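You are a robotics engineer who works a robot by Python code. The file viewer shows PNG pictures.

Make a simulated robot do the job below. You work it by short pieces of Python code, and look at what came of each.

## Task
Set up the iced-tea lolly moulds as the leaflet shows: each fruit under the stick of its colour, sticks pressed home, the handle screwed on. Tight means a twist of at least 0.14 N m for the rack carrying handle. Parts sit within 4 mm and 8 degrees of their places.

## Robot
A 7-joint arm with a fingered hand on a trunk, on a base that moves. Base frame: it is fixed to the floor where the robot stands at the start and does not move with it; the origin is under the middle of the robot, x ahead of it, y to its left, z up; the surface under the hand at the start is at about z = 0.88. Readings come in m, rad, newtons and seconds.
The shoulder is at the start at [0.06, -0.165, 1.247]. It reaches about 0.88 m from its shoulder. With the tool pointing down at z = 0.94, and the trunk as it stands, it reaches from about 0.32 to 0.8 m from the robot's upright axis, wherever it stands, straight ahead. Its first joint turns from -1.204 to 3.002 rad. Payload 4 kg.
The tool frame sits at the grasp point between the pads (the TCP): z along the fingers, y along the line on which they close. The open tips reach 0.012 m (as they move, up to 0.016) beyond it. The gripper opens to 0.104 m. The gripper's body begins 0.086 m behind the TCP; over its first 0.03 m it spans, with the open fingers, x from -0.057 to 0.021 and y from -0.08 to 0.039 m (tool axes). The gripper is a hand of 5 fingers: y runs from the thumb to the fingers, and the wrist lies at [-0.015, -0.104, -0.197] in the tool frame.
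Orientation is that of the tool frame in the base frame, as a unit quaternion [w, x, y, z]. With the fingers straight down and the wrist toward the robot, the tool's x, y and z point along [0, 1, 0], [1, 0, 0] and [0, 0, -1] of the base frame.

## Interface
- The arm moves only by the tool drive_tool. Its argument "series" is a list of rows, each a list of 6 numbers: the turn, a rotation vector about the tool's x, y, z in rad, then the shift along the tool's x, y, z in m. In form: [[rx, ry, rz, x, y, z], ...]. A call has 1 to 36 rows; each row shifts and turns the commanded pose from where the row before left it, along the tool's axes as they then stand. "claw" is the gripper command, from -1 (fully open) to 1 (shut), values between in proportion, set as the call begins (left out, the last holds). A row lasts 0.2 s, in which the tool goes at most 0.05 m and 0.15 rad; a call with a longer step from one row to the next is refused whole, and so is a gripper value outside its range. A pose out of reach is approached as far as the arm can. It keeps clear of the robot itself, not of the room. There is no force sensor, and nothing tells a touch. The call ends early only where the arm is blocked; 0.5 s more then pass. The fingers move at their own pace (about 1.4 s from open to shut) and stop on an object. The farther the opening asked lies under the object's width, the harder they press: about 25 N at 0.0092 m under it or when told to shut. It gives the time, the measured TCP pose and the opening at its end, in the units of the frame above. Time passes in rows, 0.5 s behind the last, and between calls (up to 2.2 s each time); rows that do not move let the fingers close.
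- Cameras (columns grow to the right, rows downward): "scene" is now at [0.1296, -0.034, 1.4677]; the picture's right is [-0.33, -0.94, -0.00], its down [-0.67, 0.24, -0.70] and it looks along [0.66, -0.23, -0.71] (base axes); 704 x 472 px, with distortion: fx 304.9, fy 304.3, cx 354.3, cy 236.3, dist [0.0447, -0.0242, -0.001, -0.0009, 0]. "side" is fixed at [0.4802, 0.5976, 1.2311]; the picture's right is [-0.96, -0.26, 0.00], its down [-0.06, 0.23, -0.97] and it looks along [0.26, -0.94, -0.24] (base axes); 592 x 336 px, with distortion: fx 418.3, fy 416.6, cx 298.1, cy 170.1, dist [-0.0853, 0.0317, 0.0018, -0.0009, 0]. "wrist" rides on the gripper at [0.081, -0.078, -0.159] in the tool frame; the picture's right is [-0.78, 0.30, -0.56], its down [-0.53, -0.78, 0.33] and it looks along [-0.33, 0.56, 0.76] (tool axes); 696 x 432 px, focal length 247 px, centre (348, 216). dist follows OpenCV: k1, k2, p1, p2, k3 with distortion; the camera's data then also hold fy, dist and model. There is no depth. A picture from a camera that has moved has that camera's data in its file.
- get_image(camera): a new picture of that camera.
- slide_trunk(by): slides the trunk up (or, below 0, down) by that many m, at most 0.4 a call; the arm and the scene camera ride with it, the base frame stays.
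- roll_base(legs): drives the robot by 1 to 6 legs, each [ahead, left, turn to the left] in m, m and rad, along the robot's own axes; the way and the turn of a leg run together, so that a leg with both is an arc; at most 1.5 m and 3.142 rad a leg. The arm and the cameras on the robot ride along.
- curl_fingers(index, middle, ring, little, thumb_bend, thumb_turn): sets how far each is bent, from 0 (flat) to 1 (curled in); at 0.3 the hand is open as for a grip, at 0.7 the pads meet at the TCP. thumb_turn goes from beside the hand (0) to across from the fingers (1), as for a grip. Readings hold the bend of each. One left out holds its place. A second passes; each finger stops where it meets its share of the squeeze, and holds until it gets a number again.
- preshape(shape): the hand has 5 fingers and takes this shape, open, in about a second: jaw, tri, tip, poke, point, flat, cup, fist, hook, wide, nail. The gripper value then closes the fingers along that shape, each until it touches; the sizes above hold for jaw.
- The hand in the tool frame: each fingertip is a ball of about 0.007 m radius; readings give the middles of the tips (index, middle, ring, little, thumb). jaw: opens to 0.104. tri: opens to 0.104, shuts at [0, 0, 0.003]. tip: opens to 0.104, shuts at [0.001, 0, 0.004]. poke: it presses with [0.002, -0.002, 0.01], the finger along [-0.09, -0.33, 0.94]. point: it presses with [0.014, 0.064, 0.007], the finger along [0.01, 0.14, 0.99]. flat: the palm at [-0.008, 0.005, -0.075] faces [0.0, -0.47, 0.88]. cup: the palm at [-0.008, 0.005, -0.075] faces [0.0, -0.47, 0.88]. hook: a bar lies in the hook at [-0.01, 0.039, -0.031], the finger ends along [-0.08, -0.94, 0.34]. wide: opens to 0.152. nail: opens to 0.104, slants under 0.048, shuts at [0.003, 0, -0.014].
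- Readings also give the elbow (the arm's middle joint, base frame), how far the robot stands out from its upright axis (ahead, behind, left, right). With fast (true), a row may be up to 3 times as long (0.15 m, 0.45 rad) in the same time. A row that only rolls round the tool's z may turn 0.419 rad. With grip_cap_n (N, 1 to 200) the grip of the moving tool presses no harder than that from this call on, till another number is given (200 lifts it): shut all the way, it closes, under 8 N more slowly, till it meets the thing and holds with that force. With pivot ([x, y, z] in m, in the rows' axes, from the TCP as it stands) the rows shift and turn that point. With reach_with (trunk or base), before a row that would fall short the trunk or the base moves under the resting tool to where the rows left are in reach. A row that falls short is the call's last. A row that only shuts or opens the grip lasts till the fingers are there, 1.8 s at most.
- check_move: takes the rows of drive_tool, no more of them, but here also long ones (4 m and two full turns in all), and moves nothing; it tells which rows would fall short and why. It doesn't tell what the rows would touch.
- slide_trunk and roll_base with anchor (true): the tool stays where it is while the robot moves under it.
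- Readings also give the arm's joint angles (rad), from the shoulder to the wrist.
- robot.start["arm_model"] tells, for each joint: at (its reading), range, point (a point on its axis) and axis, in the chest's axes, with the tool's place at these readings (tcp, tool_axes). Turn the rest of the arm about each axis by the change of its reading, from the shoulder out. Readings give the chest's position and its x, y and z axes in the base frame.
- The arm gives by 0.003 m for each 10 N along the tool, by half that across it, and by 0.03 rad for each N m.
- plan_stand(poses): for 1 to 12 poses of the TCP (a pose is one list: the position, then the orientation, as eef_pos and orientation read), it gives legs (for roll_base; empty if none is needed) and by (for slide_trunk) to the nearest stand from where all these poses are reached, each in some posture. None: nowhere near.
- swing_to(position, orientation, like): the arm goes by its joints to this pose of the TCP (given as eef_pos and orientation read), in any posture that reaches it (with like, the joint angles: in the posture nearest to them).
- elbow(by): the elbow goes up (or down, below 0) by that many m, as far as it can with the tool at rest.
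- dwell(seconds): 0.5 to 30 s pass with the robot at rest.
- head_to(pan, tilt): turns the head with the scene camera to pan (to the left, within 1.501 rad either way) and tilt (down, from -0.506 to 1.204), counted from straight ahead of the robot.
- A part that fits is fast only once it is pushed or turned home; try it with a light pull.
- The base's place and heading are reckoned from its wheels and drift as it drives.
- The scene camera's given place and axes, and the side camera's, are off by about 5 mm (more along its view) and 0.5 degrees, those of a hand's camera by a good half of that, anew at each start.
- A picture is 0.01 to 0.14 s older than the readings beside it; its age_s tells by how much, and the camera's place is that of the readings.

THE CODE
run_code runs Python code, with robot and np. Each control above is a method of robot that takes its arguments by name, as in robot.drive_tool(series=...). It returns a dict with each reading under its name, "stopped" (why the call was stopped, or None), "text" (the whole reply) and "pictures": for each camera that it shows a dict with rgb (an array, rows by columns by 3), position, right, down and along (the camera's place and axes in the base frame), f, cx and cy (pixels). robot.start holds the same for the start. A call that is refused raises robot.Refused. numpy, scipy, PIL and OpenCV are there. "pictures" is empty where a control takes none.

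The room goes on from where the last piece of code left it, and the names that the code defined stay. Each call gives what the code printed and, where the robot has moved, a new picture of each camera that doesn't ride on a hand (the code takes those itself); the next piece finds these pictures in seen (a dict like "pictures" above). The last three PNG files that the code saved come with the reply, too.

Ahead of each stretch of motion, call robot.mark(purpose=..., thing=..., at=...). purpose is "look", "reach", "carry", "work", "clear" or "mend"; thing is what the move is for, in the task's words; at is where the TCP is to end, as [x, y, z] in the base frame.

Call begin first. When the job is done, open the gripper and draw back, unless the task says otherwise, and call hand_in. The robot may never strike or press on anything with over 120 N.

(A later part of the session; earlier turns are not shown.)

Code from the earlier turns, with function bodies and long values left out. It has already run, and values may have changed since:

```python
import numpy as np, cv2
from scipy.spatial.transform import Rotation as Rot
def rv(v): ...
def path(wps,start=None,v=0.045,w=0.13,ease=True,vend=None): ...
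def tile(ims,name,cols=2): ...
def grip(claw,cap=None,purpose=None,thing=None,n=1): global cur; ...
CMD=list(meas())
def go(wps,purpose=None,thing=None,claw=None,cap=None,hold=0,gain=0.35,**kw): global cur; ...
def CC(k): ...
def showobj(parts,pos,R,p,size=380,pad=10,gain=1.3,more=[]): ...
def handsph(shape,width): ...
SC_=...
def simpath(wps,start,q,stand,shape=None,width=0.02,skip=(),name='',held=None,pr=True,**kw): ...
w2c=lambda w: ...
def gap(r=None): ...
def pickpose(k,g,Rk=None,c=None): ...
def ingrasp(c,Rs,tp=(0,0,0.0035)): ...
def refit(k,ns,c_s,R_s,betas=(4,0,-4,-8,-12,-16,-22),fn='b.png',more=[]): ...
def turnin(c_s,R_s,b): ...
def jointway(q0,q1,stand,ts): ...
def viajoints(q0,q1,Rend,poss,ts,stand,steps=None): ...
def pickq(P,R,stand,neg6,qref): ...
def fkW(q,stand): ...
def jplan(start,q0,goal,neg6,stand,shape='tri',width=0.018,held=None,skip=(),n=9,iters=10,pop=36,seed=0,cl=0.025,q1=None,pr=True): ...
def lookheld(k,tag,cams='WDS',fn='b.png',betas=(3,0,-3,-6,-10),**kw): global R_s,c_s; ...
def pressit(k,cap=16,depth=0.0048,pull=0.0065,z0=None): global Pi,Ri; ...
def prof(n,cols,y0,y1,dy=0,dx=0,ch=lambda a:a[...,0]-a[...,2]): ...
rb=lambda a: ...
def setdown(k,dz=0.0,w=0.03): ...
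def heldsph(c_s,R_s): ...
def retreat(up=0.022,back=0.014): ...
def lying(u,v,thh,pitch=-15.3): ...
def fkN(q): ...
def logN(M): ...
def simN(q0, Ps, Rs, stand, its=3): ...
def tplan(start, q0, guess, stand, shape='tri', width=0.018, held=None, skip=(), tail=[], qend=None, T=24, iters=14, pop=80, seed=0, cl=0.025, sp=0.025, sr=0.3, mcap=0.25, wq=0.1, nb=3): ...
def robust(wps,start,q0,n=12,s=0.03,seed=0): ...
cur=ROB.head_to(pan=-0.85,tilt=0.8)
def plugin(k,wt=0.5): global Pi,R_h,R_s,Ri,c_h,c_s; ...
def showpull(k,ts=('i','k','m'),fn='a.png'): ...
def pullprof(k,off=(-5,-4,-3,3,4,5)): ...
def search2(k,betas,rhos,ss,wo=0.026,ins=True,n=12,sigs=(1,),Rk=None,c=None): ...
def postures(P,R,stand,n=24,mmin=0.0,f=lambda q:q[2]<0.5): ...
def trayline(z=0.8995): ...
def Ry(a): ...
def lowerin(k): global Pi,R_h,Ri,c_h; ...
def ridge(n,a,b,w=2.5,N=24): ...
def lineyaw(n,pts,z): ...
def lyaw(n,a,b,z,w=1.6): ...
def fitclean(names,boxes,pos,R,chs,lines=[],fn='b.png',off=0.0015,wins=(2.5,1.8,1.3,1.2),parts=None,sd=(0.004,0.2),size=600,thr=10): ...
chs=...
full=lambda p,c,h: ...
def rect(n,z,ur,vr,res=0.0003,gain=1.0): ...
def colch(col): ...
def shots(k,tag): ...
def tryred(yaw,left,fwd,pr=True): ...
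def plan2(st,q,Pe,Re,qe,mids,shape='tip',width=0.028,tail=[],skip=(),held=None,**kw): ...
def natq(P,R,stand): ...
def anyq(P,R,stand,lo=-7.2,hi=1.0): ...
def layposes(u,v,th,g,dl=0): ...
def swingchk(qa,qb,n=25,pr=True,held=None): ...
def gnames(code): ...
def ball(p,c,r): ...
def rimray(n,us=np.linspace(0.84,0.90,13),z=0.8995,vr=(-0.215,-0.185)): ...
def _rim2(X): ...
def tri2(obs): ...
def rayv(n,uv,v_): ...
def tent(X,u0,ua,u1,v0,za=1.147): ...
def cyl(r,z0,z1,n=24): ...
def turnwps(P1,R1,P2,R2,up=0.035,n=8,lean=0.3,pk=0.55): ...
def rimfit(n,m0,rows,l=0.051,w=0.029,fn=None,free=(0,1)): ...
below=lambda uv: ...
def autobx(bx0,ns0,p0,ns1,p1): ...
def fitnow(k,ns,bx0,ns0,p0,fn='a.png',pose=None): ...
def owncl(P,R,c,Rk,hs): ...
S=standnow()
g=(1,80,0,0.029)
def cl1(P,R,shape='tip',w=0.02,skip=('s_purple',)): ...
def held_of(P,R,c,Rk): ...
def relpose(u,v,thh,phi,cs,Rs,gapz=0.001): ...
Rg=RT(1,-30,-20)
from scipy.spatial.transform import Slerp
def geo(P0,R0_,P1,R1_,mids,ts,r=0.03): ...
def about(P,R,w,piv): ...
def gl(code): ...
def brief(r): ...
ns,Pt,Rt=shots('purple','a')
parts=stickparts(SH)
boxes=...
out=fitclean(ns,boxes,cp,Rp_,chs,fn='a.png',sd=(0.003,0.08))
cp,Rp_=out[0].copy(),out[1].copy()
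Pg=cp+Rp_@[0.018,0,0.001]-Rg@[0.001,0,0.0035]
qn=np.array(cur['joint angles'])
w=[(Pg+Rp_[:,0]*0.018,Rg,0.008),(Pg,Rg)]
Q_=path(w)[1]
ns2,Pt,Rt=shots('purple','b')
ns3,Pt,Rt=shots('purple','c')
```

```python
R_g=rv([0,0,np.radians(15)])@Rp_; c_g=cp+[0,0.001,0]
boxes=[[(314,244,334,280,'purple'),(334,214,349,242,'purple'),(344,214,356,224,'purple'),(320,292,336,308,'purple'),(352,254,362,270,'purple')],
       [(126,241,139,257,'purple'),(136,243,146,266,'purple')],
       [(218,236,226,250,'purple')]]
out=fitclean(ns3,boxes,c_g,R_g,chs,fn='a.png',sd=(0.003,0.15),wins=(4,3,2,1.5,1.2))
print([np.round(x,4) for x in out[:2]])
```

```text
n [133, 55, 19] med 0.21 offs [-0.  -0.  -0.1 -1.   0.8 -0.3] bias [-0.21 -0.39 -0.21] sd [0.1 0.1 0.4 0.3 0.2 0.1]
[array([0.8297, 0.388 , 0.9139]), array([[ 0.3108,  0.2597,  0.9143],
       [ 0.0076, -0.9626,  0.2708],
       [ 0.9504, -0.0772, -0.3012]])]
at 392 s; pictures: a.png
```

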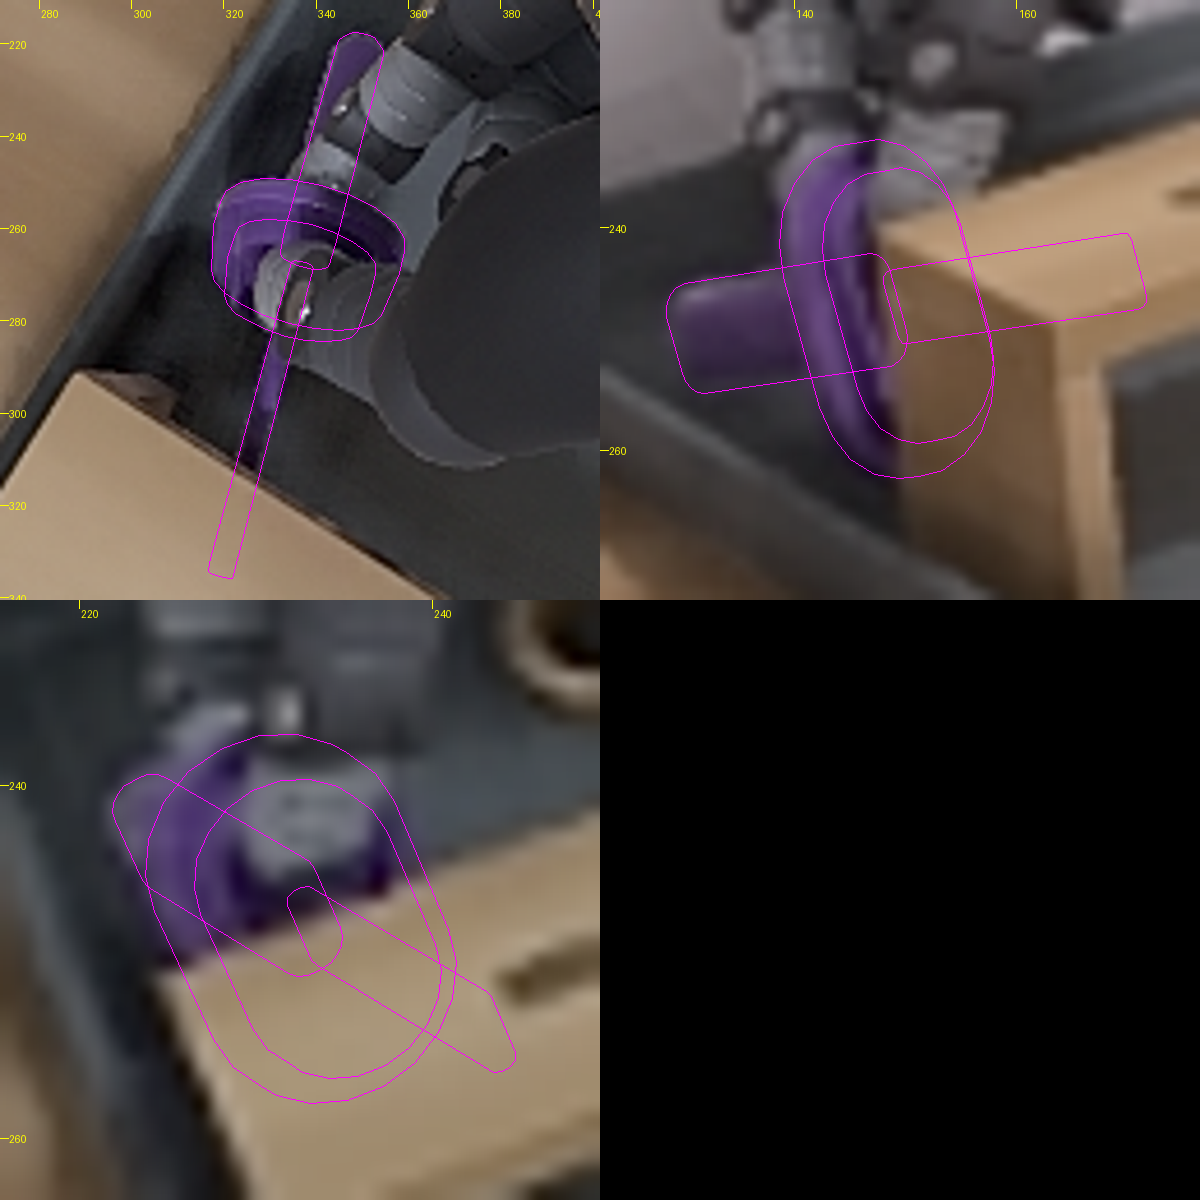

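```python
c_h,R_h=out[0].copy(),out[1].copy()
cs_,Rs_=held_of(Pt,Rt,c_h,R_h); hld=heldsph(cs_,Rs_)
ingrasp(cs_,Rs_)
P0,Ra=CMD[0].copy(),CMD[1].copy(); qn=np.array(cur['joint angles'])
def hclear(Q_,RR_):
    for p,r in zip(Q_,RR_):
        X=p+hld[:,:3]@r.T
        d={kk:float((f(X)-hld[:,3]).min()) for kk,f in SC_.items() if kk!='s_purple'}
        print(p.round(3),{a:round(1000*b_,1) for a,b_ in sorted(d.items(),key=lambda x:x[1])[:4]})
Pa=P0+[0.008,-0.001,0.002]; Ra1=rv([0,-np.radians(3),0])@Ra
Pb=P0+[0.022,-0.003,0.007]; Rb1=rv([0,-np.radians(9),0])@Ra
Pc=P0+[0.024,-0.012,0.048]; Rc1=rv([0,-np.radians(12),0])@Ra
u_,v_,thh=0.667,0.09,62
P1,R1,c1,Rk1=relpose(u_,v_,thh,27,cs_,Rs_)
print(R1[:,2],np.degrees(Rot.from_matrix(Ra.T@R1).magnitude()))
sl=Slerp([0,1],Rot.from_matrix([Rc1,R1]))
Wc=[(Pa,Ra1,0.003),(Pb,Rb1,0.006),(Pc,Rc1,0.02),((Pc+P1)/2+[0,0,0.065],sl(0.5).as_matrix(),0.04),(P1+[0,0,0.06],sl(0.97).as_matrix(),0.02),(P1+[0,0,0.018],R1)]
o4=simpath(Wc,(P0,Ra),qn,S,shape='tip',width=0.005,skip=('s_purple',),name='carry',held=hld)
_,Q_,RR_=path(Wc); hclear(Q_,RR_)
print(cl1(P1,R1,w=0.02))
```

```text
tips centre in stick frame mm [17.4  0.7  1.2]  beta 92.8  h.y 85.1  rho -83.6
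[ 0.4054 -0.4449 -0.7986] 90.92636937283365
carry      rows 24 ikerr 0.0mm jm 0.46 arm 0.132 body 0.159 dq 0.15 q [ 0.9   1.79 -1.44  2.03  0.94 -0.43 -0.34] E [ 0.29 -0.04  1.29] {'bench': 3.5, 'rim': 9.2, 'legs': 17.6}
[0.839 0.386 0.933] {'floor': 0.4, 'bench': 3.7, 'counter': 4.5, 'rim': 9.2}
[0.842 0.386 0.934] {'floor': 0.8, 'bench': 4.1, 'counter': 4.9, 'rim': 9.5}
[0.845 0.385 0.934] {'floor': 1.5, 'bench': 4.1, 'counter': 5.6, 'rim': 9.9}
[0.85  0.385 0.936] {'floor': 2.3, 'bench': 4.8, 'counter': 6.4, 'rim': 10.6}
[0.857 0.384 0.937] {'floor': 3.7, 'counter': 7.8, 'bench': 8.5, 'rim': 12.0}
[0.86  0.383 0.941] {'floor': 7.1, 'bench': 10.7, 'counter': 11.2, 'rim': 15.4}
[0.862 0.379 0.962] {'bench': 10.0, 'floor': 27.7, 'rim': 29.1, 'legs': 31.2}
[0.862 0.373 0.981] {'bench': 20.4, 'legs': 41.6, 'floor': 47.1, 'rim': 47.6}
[0.855 0.36  0.991] {'bench': 25.6, 'rings': 52.4, 'wall': 55.4, 'legs': 56.0}
[0.839 0.338 0.999] {'bench': 31.4, 'rings': 61.3, 'legs': 64.4, 'floor': 65.1}
[0.817 0.31  1.006] {'bench': 22.4, 'floor': 72.9, 'counter': 77.0, 'rings': 78.0}
[0.793 0.281 1.012] {'bench': 21.3, 'floor': 79.2, 'counter': 83.3, 'rings': 90.0}
[0.771 0.254 1.015] {'bench': 25.1, 'floor': 83.0, 'counter': 87.1, 'rings': 106.0}
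[0.754 0.233 1.015] {'bench': 26.8, 'floor': 84.7, 'counter': 88.8, 'rings': 113.4}
[0.739 0.213 1.015] {'bench': 27.2, 'floor': 85.1, 'counter': 89.2, 'rings': 122.9}
[0.723 0.192 1.014] {'bench': 29.7, 'floor': 84.9, 'counter': 89.0, 'rim': 124.2}
[0.707 0.172 1.012] {'bench': 35.1, 'floor': 84.0, 'counter': 88.1, 'rim': 116.6}
[0.692 0.152 1.009] {'bench': 36.7, 'floor': 82.3, 'counter': 86.4, 'rim': 106.8}
[0.679 0.134 1.005] {'bench': 40.2, 'floor': 79.7, 'counter': 83.8, 'rim': 96.4}
[0.668 0.12  0.999] {'bench': 45.0, 'floor': 76.0, 'counter': 80.1, 'rim': 87.0}
[0.659 0.109 0.993] {'bench': 49.0, 'floor': 71.2, 'counter': 75.3, 'rim': 78.7}
[0.655 0.103 0.985] {'bench': 50.9, 'floor': 65.0, 'counter': 69.1, 'rim': 71.5}
[0.654 0.102 0.965] {'floor': 46.5, 'bench': 50.0, 'counter': 50.6, 'rim': 55.3}
[0.654 0.102 0.938] {'floor': 20.0, 'counter': 24.1, 'rim': 36.5, 'bench': 54.9}
{'floor': np.float64(18.6), 'counter': np.float64(22.7), 'rim': np.float64(28.2), 'bench': np.float64(68.4), 'packet': np.float64(101.3)}
at 392 s; pictures: none, as the robot has not moved
```

```python
go(Wc,'carry','purple stick')
print(gap(),cur['fingertips'][0],cur['fingertips'][4])
ns4,Pt,Rt=shots('purple','d')
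c_e,R_e=Pt+Rt@cs_,Rt@Rs_
tile([showobj(parts,c_e,R_e,CC(n),size=600,pad=25) for n in ns4],'a.png',cols=3)
```

```text
t 398.0 stop None P [0.6529 0.1004 0.939 ] w 0.0024 q [ 0.89  1.81 -1.42  2.05  0.96 -0.44 -0.35]
  err mm [-0.7 -1.3 -0. ] deg [0.33 0.2  0.12] rows 24  eef-cam [-0.7 -0.7  2.3]
-0.0012 [0.002, 0.0056, 0.0039] [0.0001, -0.0075, 0.0025]
at 398 s; pictures: scene, side, a.png
```

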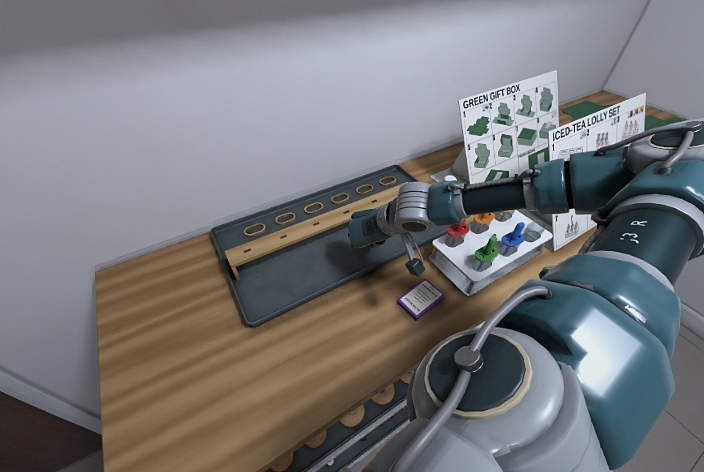

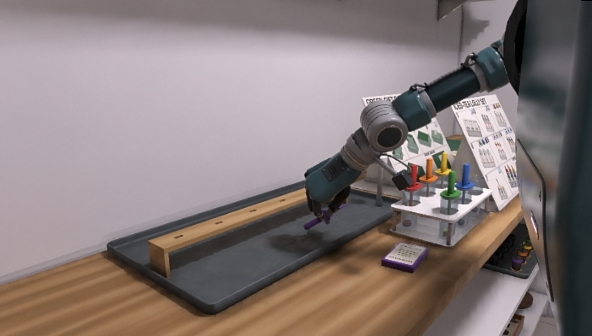

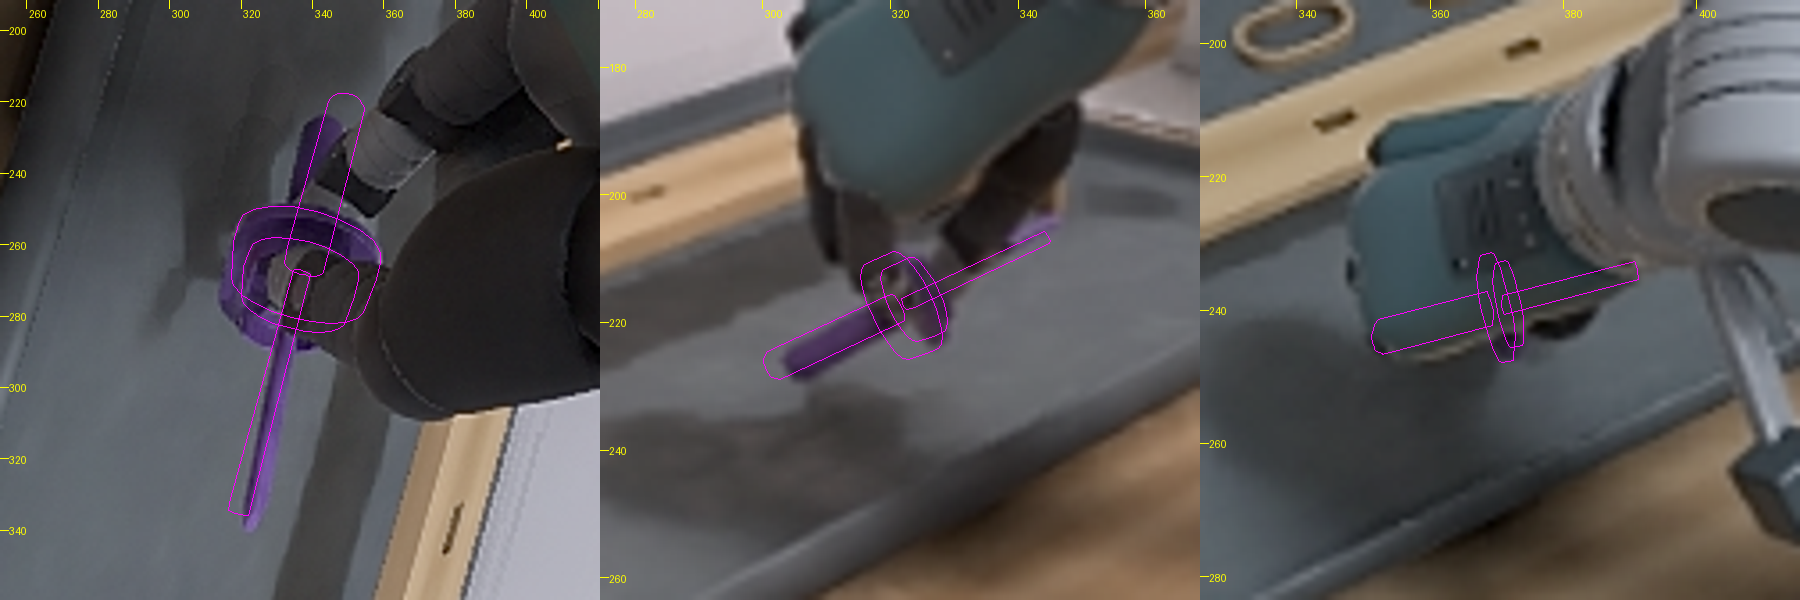

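```python
piv=Pt+Rt@[0.001,-0.001,0.0035]
R_g=rv(Rt@np.radians([-10,0,0]))@R_e; c_g=piv+rv(Rt@np.radians([-10,0,0]))@(c_e-piv)
R_g2=rv(Rt@np.radians([10,0,0]))@R_e; c_g2=piv+rv(Rt@np.radians([10,0,0]))@(c_e-piv)
tile([showobj(parts,c_g,R_g,CC(n),size=500,pad=15,gain=1.8) for n in ns4[:2]]+[showobj(parts,c_g2,R_g2,CC(n),size=500,pad=15,gain=1.8) for n in ns4[:2]],'a.png',cols=2)
```

```text
at 398 s; pictures: a.png
```

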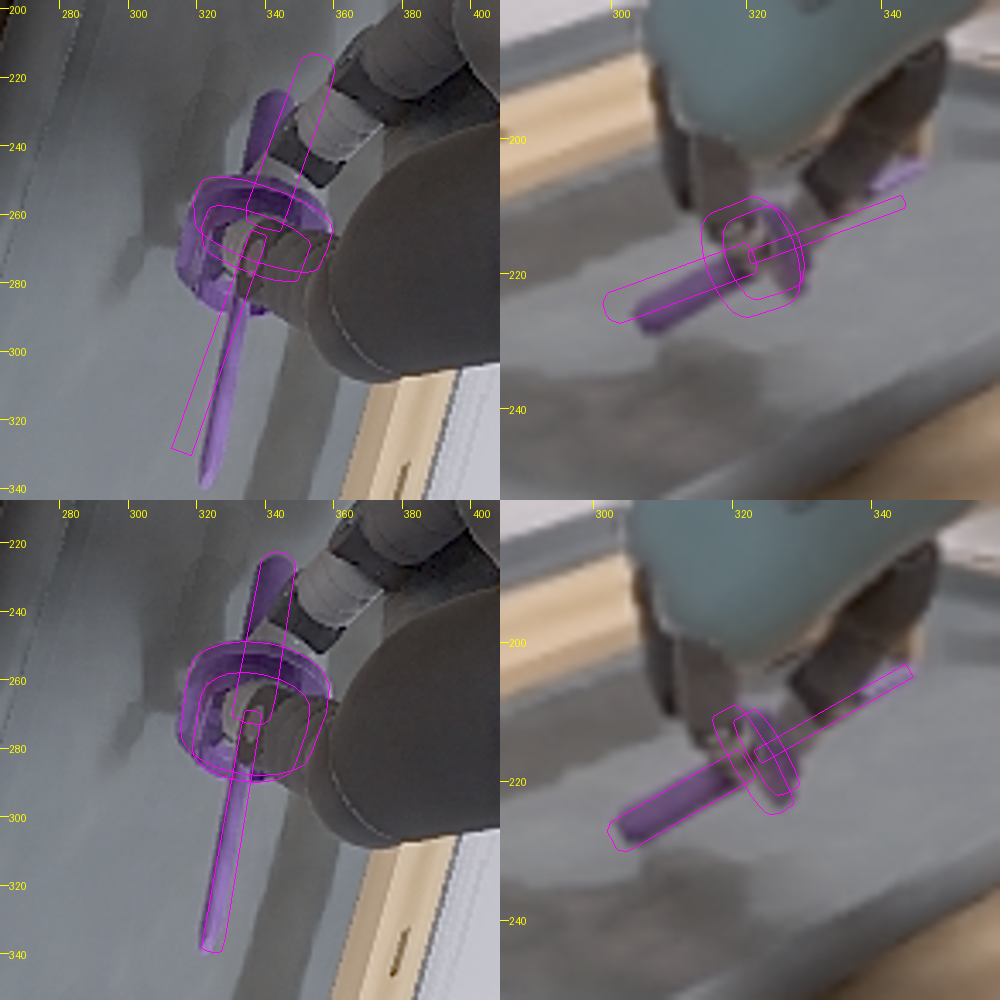

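```python
boxes=[[(310,244,334,292,'purple'),(330,218,346,242,'purple'),(316,294,338,344,'purple'),(345,248,362,262,'purple')],
       [(299,214,317,234,'purple'),(338,200,350,210,'purple')]]
out=fitclean(ns4[:2],boxes,c_g2,R_g2,chs,fn='a.png',sd=(0.003,0.15),wins=(3,2,1.5,1.2))
c_h,R_h=out[0].copy(),out[1].copy(); print(c_h,R_h.round(3))
cs_,Rs_=held_of(Pt,Rt,c_h,R_h); hld=heldsph(cs_,Rs_); ingrasp(cs_,Rs_)
print([round(1000*((c_h+p@R_h.T)[:,2].min()-0.8866),1) for p in parts])
print('heading',np.degrees(np.arctan2(R_h[1,2],R_h[0,2])),'pitch',np.degrees(np.arcsin(R_h[2,2])),'roll',np.degrees(np.arctan2(R_h[2,0],R_h[2,1])))
```

```text
n [195, 74] med 0.16 offs [-0.  -0.  -0.2 -1.2] bias [-0.51  0.3 ] sd [0.3 0.1 0.2 0.2 0.3 0.2]
[0.6618 0.0873 0.9298] [[-0.609  0.589  0.531]
 [ 0.689  0.061  0.722]
 [ 0.393  0.806 -0.442]]
  tips centre in stick frame mm [14.7  0.9  2.9]  beta 104.5  h.y 75.2  rho -37.4
[np.float64(15.8), np.float64(21.8), np.float64(28.0), np.float64(39.7)]
heading 53.66040033979194 pitch -26.26086989844015 roll 25.997028002235638
at 398 s; pictures: a.png
```

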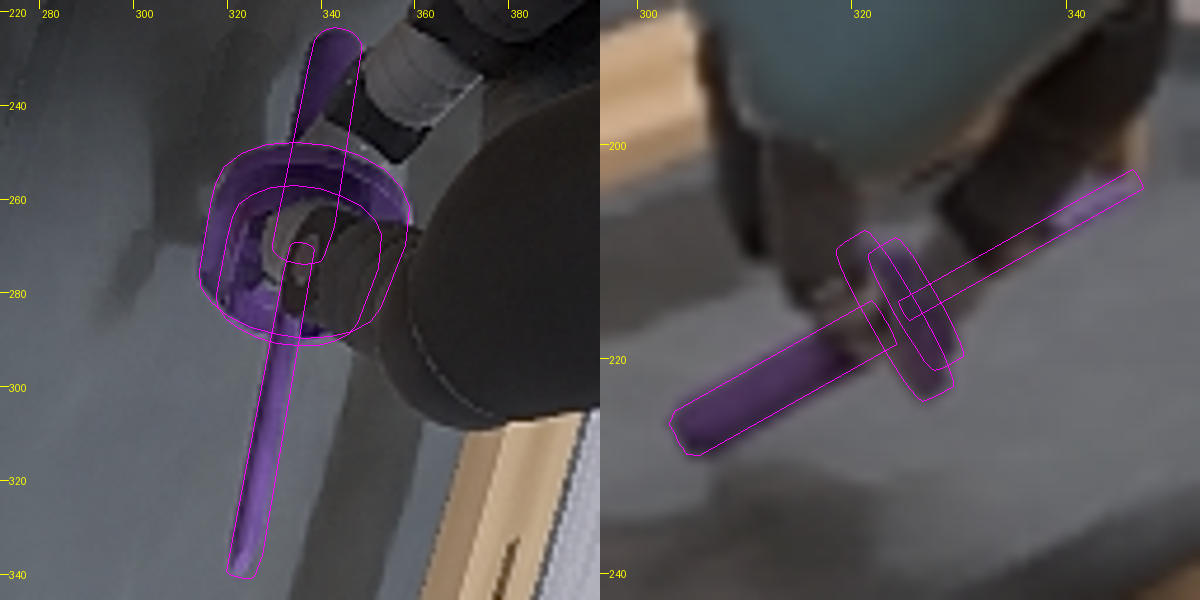

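```python
P1,R1,c1,Rk1=relpose(0.668,0.085,66,22,cs_,Rs_,gapz=0)
lo=[((c1+p@Rk1.T)[:,2].min()-0.8866) for p in parts]; print(np.round(lo,4))
P1=P1+[0,0,0.0004-min(lo)]
print(P1,R1[:,2],np.degrees(Rot.from_matrix(CMD[1].T@R1).magnitude()),cl1(P1,R1,w=0.026))
qn=np.array(cur['joint angles'])
w=[(P1+[0,0,0.006],R1,0.004),(P1,R1)]
o4=simpath(w,(CMD[0],CMD[1]),qn,S,shape='tip',width=0.026,skip=('s_purple',),name='down')
c,Rk=lying(0.663,0.089,62)[:2]
P2,R2=pickpose('purple',g,Rk=Rk,c=c)
sl=Slerp([0,1],Rot.from_matrix([R1,R2]))
w2=[(P1-R1[:,2]*0.028+[0,0,0.016],R1,0.015),((P1+P2)/2+[-0.012,0.005,0.062],sl(0.5).as_matrix(),0.03),(P2-R2[:,2]*0.04,R2)]
o5=simpath(w2,o4[0],o4[1],S,shape='tip',width=0.034,skip=('s_purple',),name='regrip'); print(o5[2][::2,:7].round(2))
```

```text
[ 0.0006 -0.0004  0.0053  0.0175]
[0.6557 0.0955 0.9163] [ 0.5946 -0.236  -0.7686] 17.039488205220376 {'floor': np.float64(17.5), 'counter': np.float64(21.6), 'rim': np.float64(26.1), 's_red': np.float64(61.2), 's_green': np.float64(70.2)}
down       rows 6 ikerr 0.0mm jm 0.49 arm 0.090 body 0.175 dq 0.48 q [ 0.04  1.89 -0.96  1.89  1.23  0.25 -0.67] E [ 0.34 -0.01  1.34] {'floor': 24.6, 'rim': 26.1, 'counter': 28.7}
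regrip     rows 18 ikerr 345.7mm jm 0.02 arm 0.096 body 0.132 dq 0.59 q [-1.09  2.55 -0.51  2.14  2.84  0.37  0.5 ] E [0.54 0.18 1.37] {'bench': 16.9, 'rim': 26.9, 'floor': 27.1}
[[ 0.06  1.91 -0.98  1.92  1.25  0.26 -0.67]
 [ 0.09  2.01 -1.01  2.    1.28  0.28 -0.67]
 [ 0.15  2.01 -1.02  2.09  2.13  0.25 -1.35]
 [-0.13  2.1  -0.8   2.16  2.6   0.47 -1.48]
 [-0.38  2.23 -0.61  2.2   2.84  0.66 -1.36]
 [-0.72  2.55 -0.52  2.21  2.84  0.79 -0.78]
 [-0.82  2.55 -0.47  2.2   2.84  0.76 -0.56]
 [-0.91  2.55 -0.45  2.18  2.84  0.68 -0.29]
 [-1.04  2.55 -0.49  2.14  2.84  0.48  0.22]]
at 398 s; pictures: none, as the robot has not moved
```

```python
def trial(u_,v_,hd,ro,pr_=True):
    P1,R1,c1,Rk1=relpose(u_,v_,hd,ro,cs_,Rs_,gapz=0)
    lo=[((c1+p@Rk1.T)[:,2].min()-0.8866) for p in parts]
    P1=P1+[0,0,0.0004-min(lo)]
    w=[(P1+[0,0,0.006],R1,0.004),(P1,R1)]
    o4=simpath(w,(CMD[0],CMD[1]),qn,S,shape='tip',width=0.026,skip=('s_purple',),name='down %d %d'%(hd,ro))
    c,Rk=lying(u_-0.005,v_+0.005,hd-4)[:2]
    P2,R2=pickpose('purple',g,Rk=Rk,c=c)
    sl=Slerp([0,1],Rot.from_matrix([R1,R2]))
    w2=[(P1-R1[:,2]*0.028+[0,0,0.016],R1,0.015),((P1+P2)/2+[-0.012,0.005,0.062],sl(0.5).as_matrix(),0.03),(P2-R2[:,2]*0.04,R2,0.005),(P2,R2)]
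    o5=simpath(w2,o4[0],o4[1],S,shape='tip',width=0.034,skip=('s_purple',),name='  regrip')
    print('   rot',np.degrees(Rot.from_matrix(CMD[1].T@R1).magnitude()).round(0))
    return w,w2,P2,R2
for hd,ro in ((54,26),(50,26),(46,26),(54,32),(50,32),(54,20)):
    trial(0.664,0.087,hd,ro)
```

```text
down 54 26 rows 5 ikerr 0.0mm jm 0.49 arm 0.109 body 0.180 dq 0.08 q [ 1.    1.8  -1.65  1.98  0.74 -0.18 -0.15] E [ 0.29 -0.04  1.28] {'rim': 24.1, 'floor': 26.6, 'counter': 30.7}
  regrip   rows 22 ikerr 0.0mm jm 0.31 arm 0.115 body 0.177 dq 0.20 q [ 1.31  1.26 -1.77  1.78  0.74 -1.58  1.56] E [0.44 0.03 1.22] {'bench': 9.8, 'floor': 11.8, 'counter': 15.9}
   rot 9.0
down 50 26 rows 5 ikerr 0.0mm jm 0.48 arm 0.113 body 0.180 dq 0.13 q [ 1.07  1.79 -1.7   2.    0.56 -0.26  0.07] E [ 0.29 -0.04  1.28] {'rim': 23.7, 'floor': 26.6, 'counter': 30.7}
  regrip   rows 22 ikerr 0.0mm jm 0.31 arm 0.120 body 0.177 dq 0.18 q [ 1.25  1.25 -1.69  1.75  0.76 -1.63  1.57] E [0.44 0.03 1.21] {'bench': 8.5, 'floor': 11.8, 'counter': 15.9}
   rot 10.0
down 46 26 rows 5 ikerr 0.0mm jm 0.48 arm 0.119 body 0.180 dq 0.16 q [ 1.09  1.78 -1.72  2.02  0.45 -0.33  0.23] E [ 0.29 -0.04  1.28] {'rim': 23.5, 'floor': 26.6, 'counter': 30.7}
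  regrip   rows 22 ikerr 0.0mm jm 0.27 arm 0.125 body 0.178 dq 0.16 q [ 1.2   1.23 -1.62  1.71  0.78 -1.67  1.6 ] E [0.45 0.03 1.21] {'bench': 7.6, 'floor': 11.8, 'counter': 15.9}
   rot 12.0
down 54 32 rows 5 ikerr 0.0mm jm 0.49 arm 0.114 body 0.180 dq 0.10 q [ 0.81  1.79 -1.44  1.94  1.25 -0.2  -0.53] E [ 0.3  -0.04  1.3 ] {'rim': 26.5, 'floor': 29.6, 'counter': 33.7}
  regrip   rows 22 ikerr 0.0mm jm 0.32 arm 0.121 body 0.177 dq 0.31 q [ 1.12  1.27 -1.55  1.78  0.7  -1.62  1.51] E [0.43 0.02 1.2 ] {'bench': 9.8, 'floor': 11.8, 'counter': 15.9}
   rot 10.0
down 50 32 rows 5 ikerr 0.0mm jm 0.49 arm 0.119 body 0.180 dq 0.05 q [ 0.9   1.79 -1.51  1.96  0.99 -0.26 -0.23] E [ 0.3  -0.04  1.29] {'rim': 26.2, 'floor': 29.6, 'counter': 33.7}
  regrip   rows 22 ikerr 0.0mm jm 0.29 arm 0.126 body 0.178 dq 0.25 q [ 1.13  1.25 -1.54  1.75  0.73 -1.66  1.54] E [0.44 0.03 1.2 ] {'bench': 8.5, 'floor': 11.8, 'counter': 15.9}
   rot 12.0
down 54 20 rows 6 ikerr 0.0mm jm 0.48 arm 0.101 body 0.179 dq 0.16 q [ 1.28  1.82 -1.93  2.    0.31 -0.19  0.13] E [ 0.27 -0.04  1.27] {'rim': 21.1, 'floor': 23.6, 'counter': 27.7}
  regrip   rows 22 ikerr 0.0mm jm 0.28 arm 0.108 body 0.176 dq 0.14 q [ 1.42  1.25 -1.91  1.78  0.77 -1.56  1.58] E [0.45 0.03 1.23] {'bench': 9.8, 'floor': 11.8, 'counter': 15.9}
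   rot 11.0
at 398 s; pictures: none, as the robot has not moved
```

```python
w,w2,P2,R2=trial(0.665,0.087,48,26)
go(w,'carry','purple stick',v=0.02)
ns5,Pt,Rt=shots('purple','e')
grip(w2c(0.028),None,'clear','purple stick')
ns6,Pt6,Rt6=shots('purple','f')
c_e,R_e=Pt+Rt@cs_,Rt@Rs_
tile([showobj(parts,c_e,R_e,CC(n),size=500,pad=25,gain=1.7) for n in ns5[:2]+ns6[:2]],'a.png',cols=2)
```

```text
down 48 26 rows 5 ikerr 0.0mm jm 0.48 arm 0.116 body 0.180 dq 0.15 q [ 1.08  1.79 -1.71  2.01  0.5  -0.29  0.15] E [ 0.29 -0.04  1.28] {'rim': 24.3, 'floor': 26.6, 'counter': 30.7}
  regrip   rows 22 ikerr 0.0mm jm 0.29 arm 0.123 body 0.178 dq 0.17 q [ 1.22  1.23 -1.65  1.72  0.77 -1.65  1.58] E [0.45 0.03 1.21] {'bench': 7.0, 'floor': 11.8, 'counter': 15.9}
   rot 10.0
t 399.4 stop None P [0.6584 0.1015 0.9171] w 0.0024 q [ 1.08  1.8  -1.68  2.03  0.54 -0.32  0.12]
  err mm [ 0.9  1.  -0.1] deg [-0.08  0.04  0.23] rows 5  eef-cam [ 0.5 -0.2 -1.3]
t 401.0 stop None P [0.6587 0.1011 0.9181] w 0.0296 q [ 1.07  1.8  -1.68  2.03  0.54 -0.32  0.12]
  tips [[0.0, 0.0202, 0.0037], [-0.0087, -0.0032, -0.0483], [-0.0253, -0.0072, -0.0556], [-0.0357, -0.0078, -0.0626], [-0.0003, -0.0234, 0.0032]] [0.59, 0.94, 0.95, 0.96, 0.59, 1.0]
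at 401 s; pictures: scene, side, a.png
```

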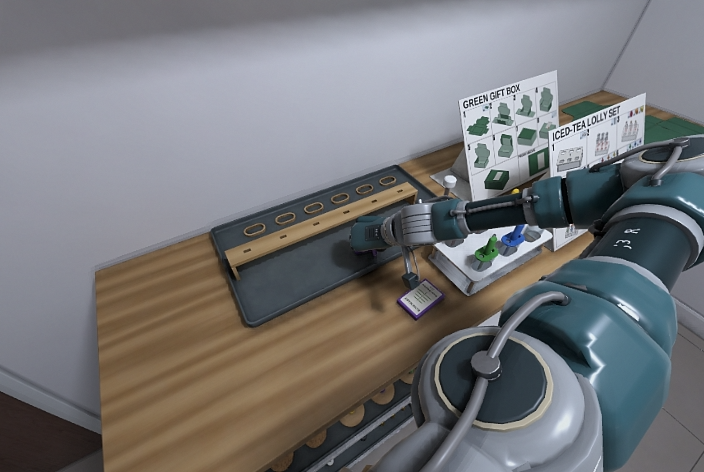

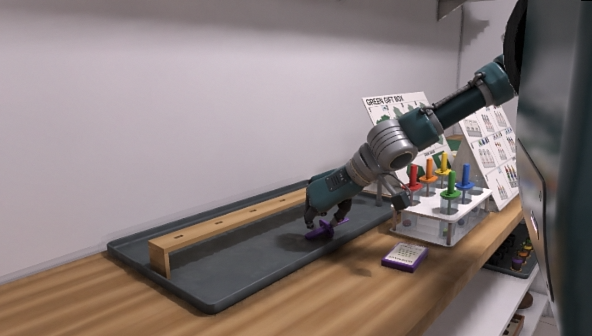

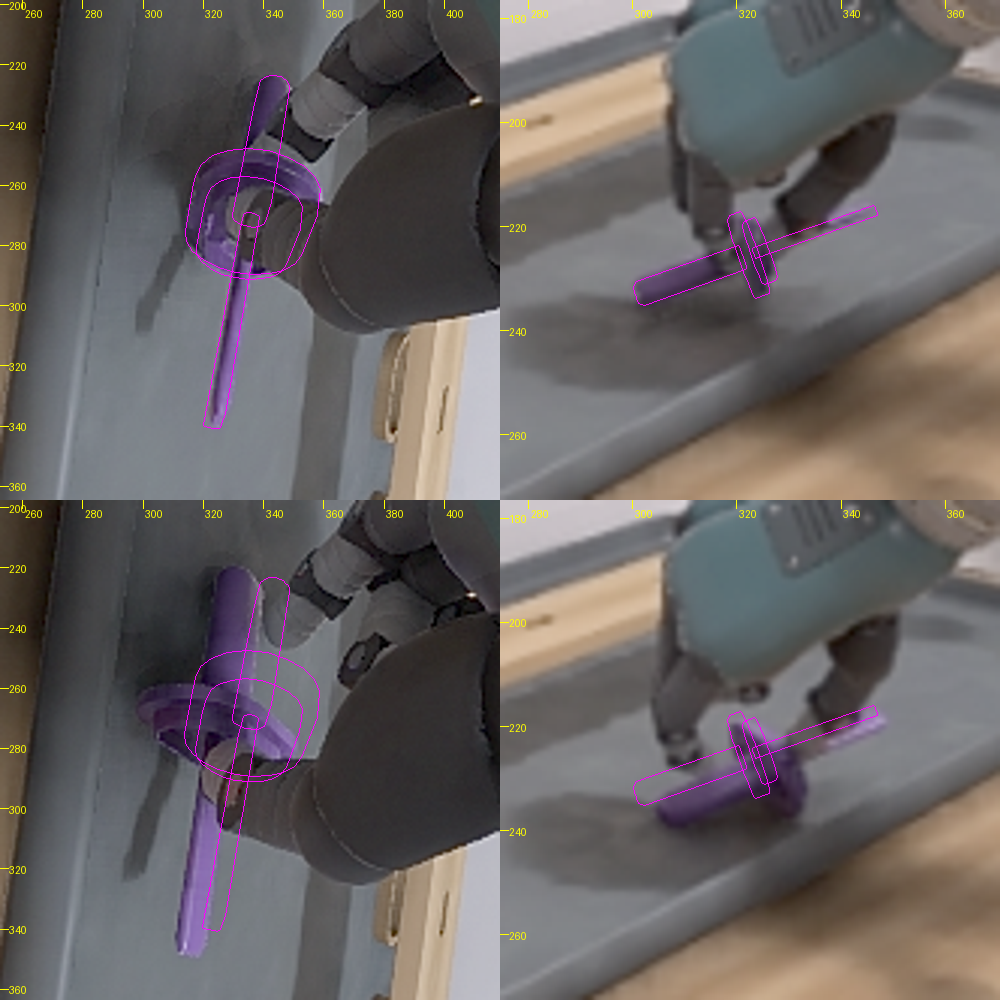

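```python
ns6,Pt6,Rt6=shots('purple','f')
c_g,R_g=lying(0.655,0.094,46)[:2]
tile([showobj(parts,c_g,R_g,CC(n),size=500,pad=25,gain=1.7) for n in ns6[:2]],'b.png',cols=2)
boxes=[[(294,254,322,284,'purple'),(316,216,338,256,'purple'),(306,298,324,352,'purple'),(338,262,354,284,'purple')],
       [(302,232,322,242,'purple'),(326,224,337,241,'purple'),(338,216,352,228,'purple')]]
out=fitclean(ns6[:2],boxes,c_g,R_g,chs,fn='a.png',sd=(0.004,0.2),wins=(5,4,3,2,1.5,1.2))
c_h,R_h=out[0].copy(),out[1].copy(); print(c_h,R_h.round(3))
print([round(1000*((c_h+p@R_h.T)[:,2].min()-0.8866),1) for p in parts])
print('heading',np.degrees(np.arctan2(R_h[1,2],R_h[0,2])),'pitch',np.degrees(np.arcsin(R_h[2,2])),'roll',np.degrees(np.arctan2(R_h[2,0],R_h[2,1])))
```

```text
n [162, 75] med 0.20 offs [ 0.   0.  -0.1  0.3] bias [-0.53 -0.27] sd [0.3 0.1 0.2 0.4 0.5 0.2]
[0.6579 0.0846 0.9052] [[-0.882  0.146  0.448]
 [ 0.47   0.207  0.858]
 [ 0.032  0.968 -0.251]]
[np.float64(1.7), np.float64(0.7), np.float64(5.8), np.float64(16.5)]
heading 62.41560036851285 pitch -14.525218194286508 roll 1.903555468392301
at 401 s; pictures: b.png, a.png
```

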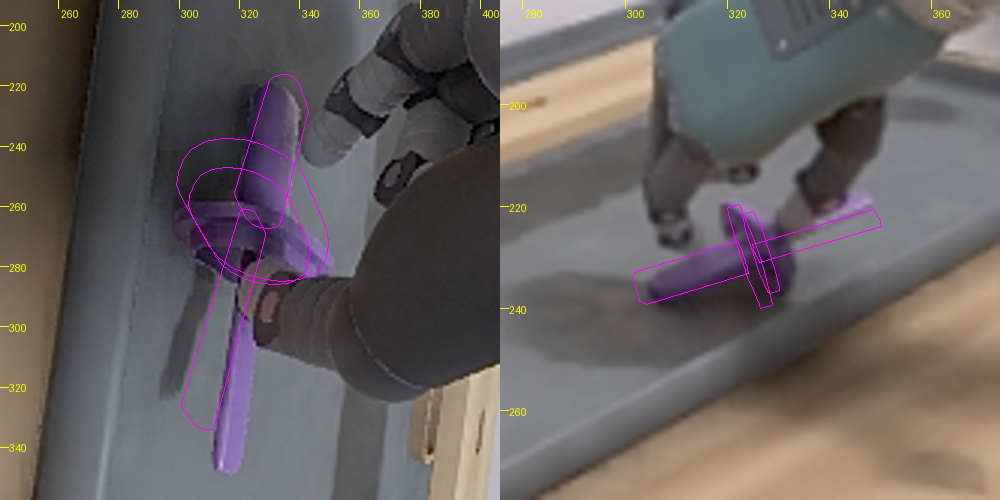

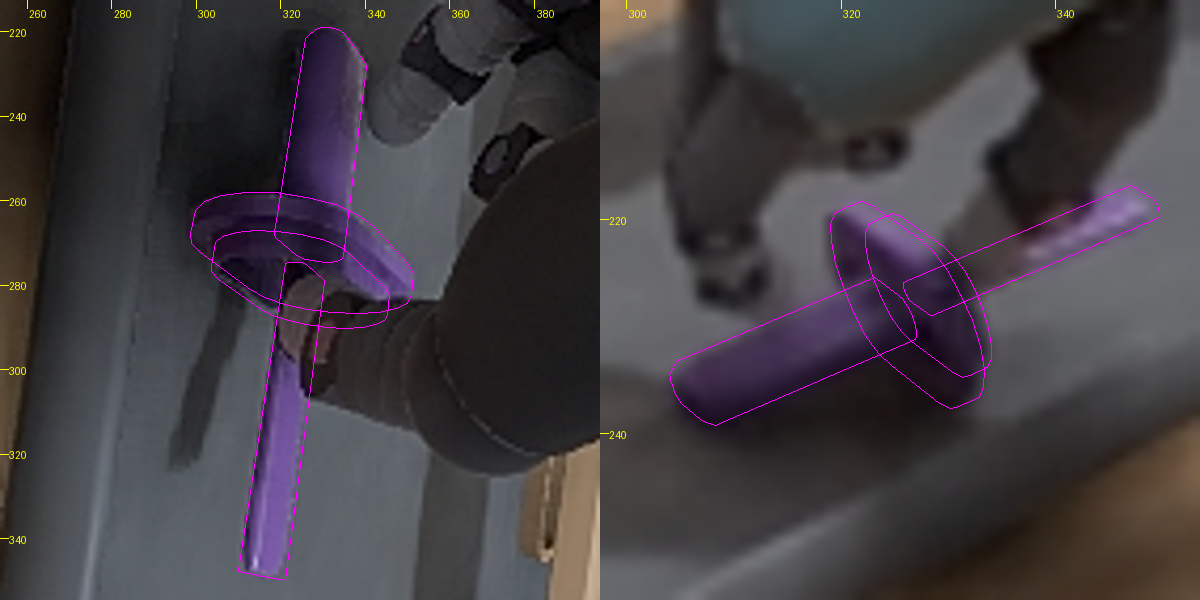

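```python
c,Rk=lying(c_h[0],c_h[1],62.4)[:2]
P2,R2=pickpose('purple',g,Rk=Rk,c=c)
P1,R1=CMD[0].copy(),CMD[1].copy(); qn=np.array(cur['joint angles'])
sl=Slerp([0,1],Rot.from_matrix([R1,R2]))
w2=[(P1-R1[:,2]*0.026+[0,0,0.016],R1,0.015),((P1+P2)/2+[-0.014,0.008,0.058],sl(0.45).as_matrix(),0.03),(P2-R2[:,2]*0.036,R2)]
o5=simpath(w2,(P1,R1),qn,S,shape='tip',width=0.034,skip=('s_purple',),name='regrip'); print(o5[2][::2,:7].round(2))
robust(w2,(P1,R1),qn)
_,Q_,RR_=path(w2); hs34=handsph('tip',0.034)
def stickcl(P,R,c,Rk,hs_):
    X=(P+hs_[0][:,:3]@R.T-c)@Rk if isinstance(hs_,tuple) else (P+hs_[:,:3]@R.T-c)@Rk
    rad=hs_[0][:,3] if isinstance(hs_,tuple) else hs_[:,3]
    def box(lo,hi):
        d=np.maximum(np.maximum(np.array(lo)-X,X-np.array(hi)),0); return np.linalg.norm(d,axis=1)-rad
    return min(box([-.0093,-.0048,0],[.0093,.0048,.05]).min(),box([-.0061,-.002,-.051],[.0061,.002,0]).min(),owncl(P,R,c,Rk,hs_))
print([round(1000*stickcl(p,r,c,Rk,hs34),1) for p,r in zip(Q_,RR_)])
o6=simpath([(P2,R2)],o5[0],o5[1],S,shape='tip',width=0.034,skip=('s_purple',),name='down')
print(cl1(P2,R2,w=0.034), stickcl(P2,R2,c,Rk,hs34))
```

```text
regrip     rows 15 ikerr 0.0mm jm 0.31 arm 0.123 body 0.178 dq 0.16 q [ 1.29  1.35 -1.67  1.92  0.67 -1.55  1.37] E [0.42 0.01 1.23] {'bench': 20.1, 'rim': 24.7, 'floor': 29.2}
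[[ 1.07  1.8  -1.68  2.03  0.55 -0.31  0.11]
 [ 1.02  1.86 -1.58  2.11  0.66 -0.35  0.03]
 [ 1.18  1.83 -1.67  2.17  0.51 -0.59  0.34]
 [ 1.25  1.77 -1.69  2.2   0.45 -0.85  0.6 ]
 [ 1.28  1.68 -1.69  2.2   0.46 -1.09  0.83]
 [ 1.3   1.56 -1.69  2.14  0.51 -1.3   1.04]
 [ 1.3   1.44 -1.68  2.03  0.59 -1.46  1.23]
 [ 1.29  1.35 -1.67  1.92  0.67 -1.55  1.37]]
robust q range [ 1.26  1.35 -1.71  1.91  0.66 -1.57  1.35  0.29] [ 1.31  1.36 -1.63  1.94  0.68 -1.52  1.38  0.32]
[np.float64(5.4), np.float64(19.1), np.float64(29.1), np.float64(33.2), np.float64(36.5), np.float64(39.1), np.float64(40.9), np.float64(41.8), np.float64(41.6), np.float64(39.8), np.float64(36.7), np.float64(32.7), np.float64(29.6), np.float64(29.3), np.float64(26.6)]
down       rows 1 ikerr 0.0mm jm 0.54 arm 0.143 body 0.182 dq 0.08 q [ 1.23  1.35 -1.71  1.89  0.62 -1.47  1.42] E [0.41 0.01 1.22] {'floor': 11.8, 'counter': 15.9, 'bench': 17.0}
{'floor': np.float64(2.4), 'counter': np.float64(6.5), 'rim': np.float64(20.4), 'bench': np.float64(20.8), 'packet': np.float64(117.9)} 0.008200000000000051
at 401 s; pictures: none, as the robot has not moved
```

```python
go(w2,'reach','purple stick',claw=w2c(0.034))
ns7,Pt,Rt=shots('purple','g')
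tile([showobj(parts,c,Rk,CC(n),size=600,pad=25,gain=1.6) for n in ns7],'a.png',cols=3)
```

```text
t 404.5 stop None P [0.6796 0.1247 0.9316] w 0.0336 q [ 1.27  1.35 -1.64  1.94  0.65 -1.57  1.38]
  err mm [ 0.8  0.8 -1. ] deg [-0.16 -0.34 -0.01] rows 15  eef-cam [ 0.2 -1.1  0.2]
at 404 s; pictures: scene, side, a.png
```

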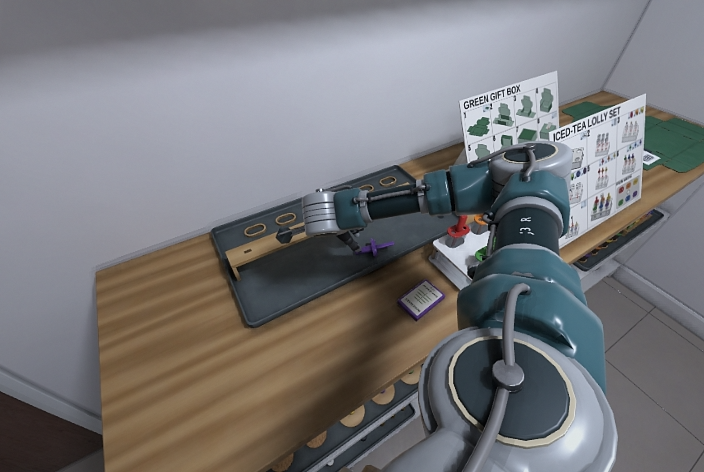

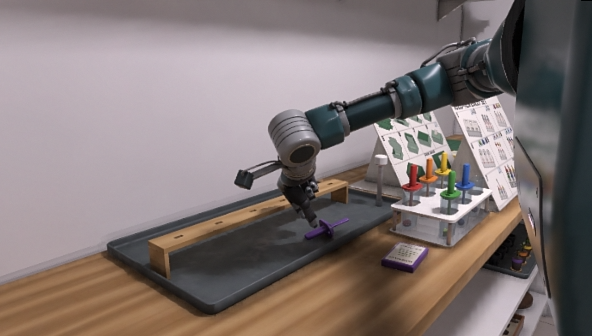

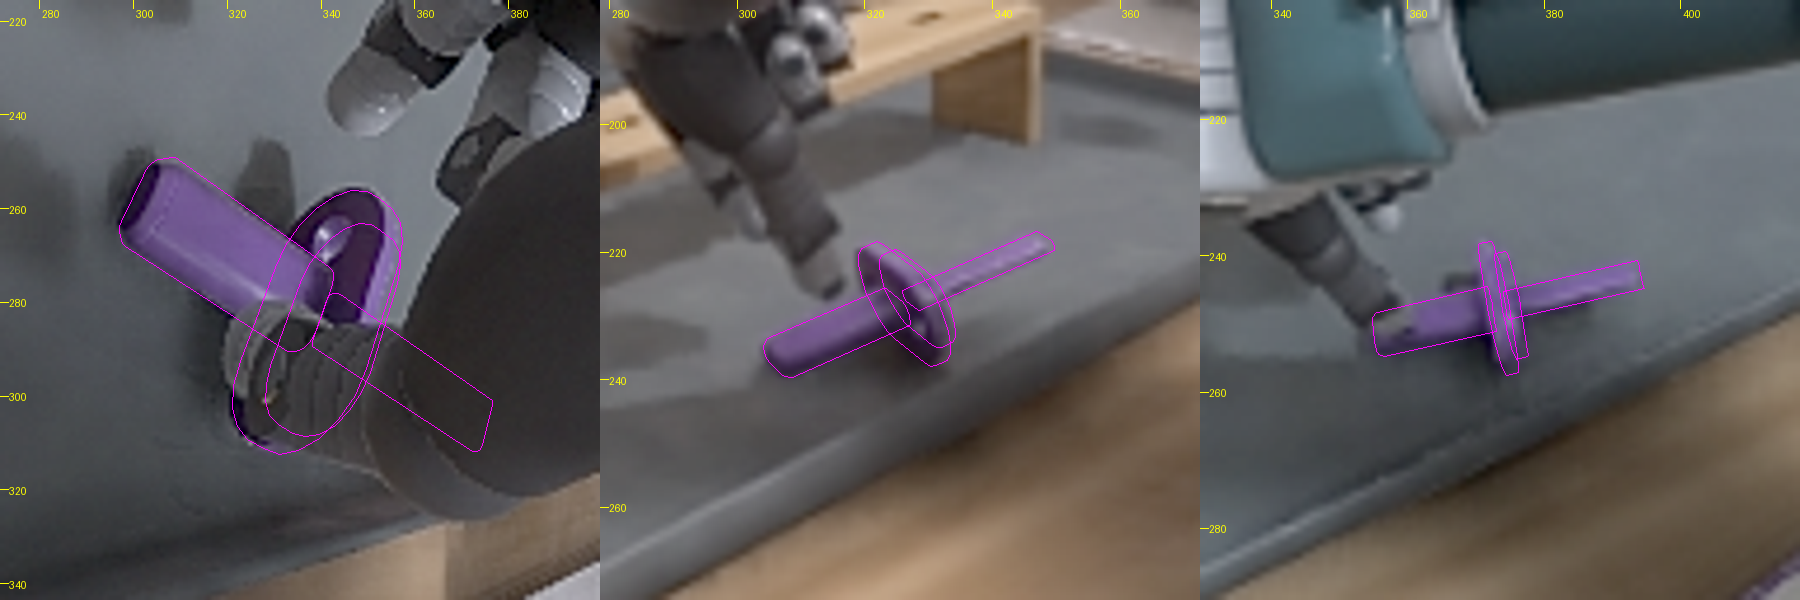

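```python
boxes=[[(292,244,332,280,'purple'),(330,250,360,280,'purple')],
       [(300,214,352,244,'purple')],[(362,234,398,260,'purple')]]
out=fitclean(ns7,boxes,c,Rk,chs,fn='b.png',sd=(0.002,0.04),wins=(2,1.5,1.2))
c_h,R_h=out[0].copy(),out[1].copy(); print(c_h)
print([round(1000*((c_h+p@R_h.T)[:,2].min()-0.8866),1) for p in parts])
hd=np.degrees(np.arctan2(R_h[1,2],R_h[0,2]))
print('heading',hd,'pitch',np.degrees(np.arcsin(R_h[2,2])),'roll',np.degrees(np.arctan2(R_h[2,0],R_h[2,1])))
c,Rk=lying(c_h[0],c_h[1],hd)[:2]
P2,R2=pickpose('purple',g,Rk=Rk,c=c)
print(Rk.T@(P2+R2@[0,0,0.0035]-c)*1000, R_h.T@(P2+R2@[0,0,0.0035]-c_h)*1000, cur['fingertips'])
```

```text
n [93, 141, 124] med 0.13 offs [-0.   0.   0.4 -0.7  0.1 -0.6] bias [-0.69 -0.32 -0.23] sd [0.1 0.4 0.3 0.5 0.8 0.3]
[0.6585 0.0859 0.9048]
[np.float64(1.7), np.float64(0.4), np.float64(5.5), np.float64(16.1)]
heading 63.45737547606518 pitch -14.09288881925147 roll 1.3332512297135222
[-0. -0. 29.] [-0.0209 -0.8985 29.0658] [[0.0, 0.0249, 0.0038], [-0.008, -0.004, -0.0471], [-0.0251, -0.0072, -0.0555], [-0.0357, -0.0078, -0.0626], [0.0002, -0.0248, 0.0035]]
at 404 s; pictures: b.png
```

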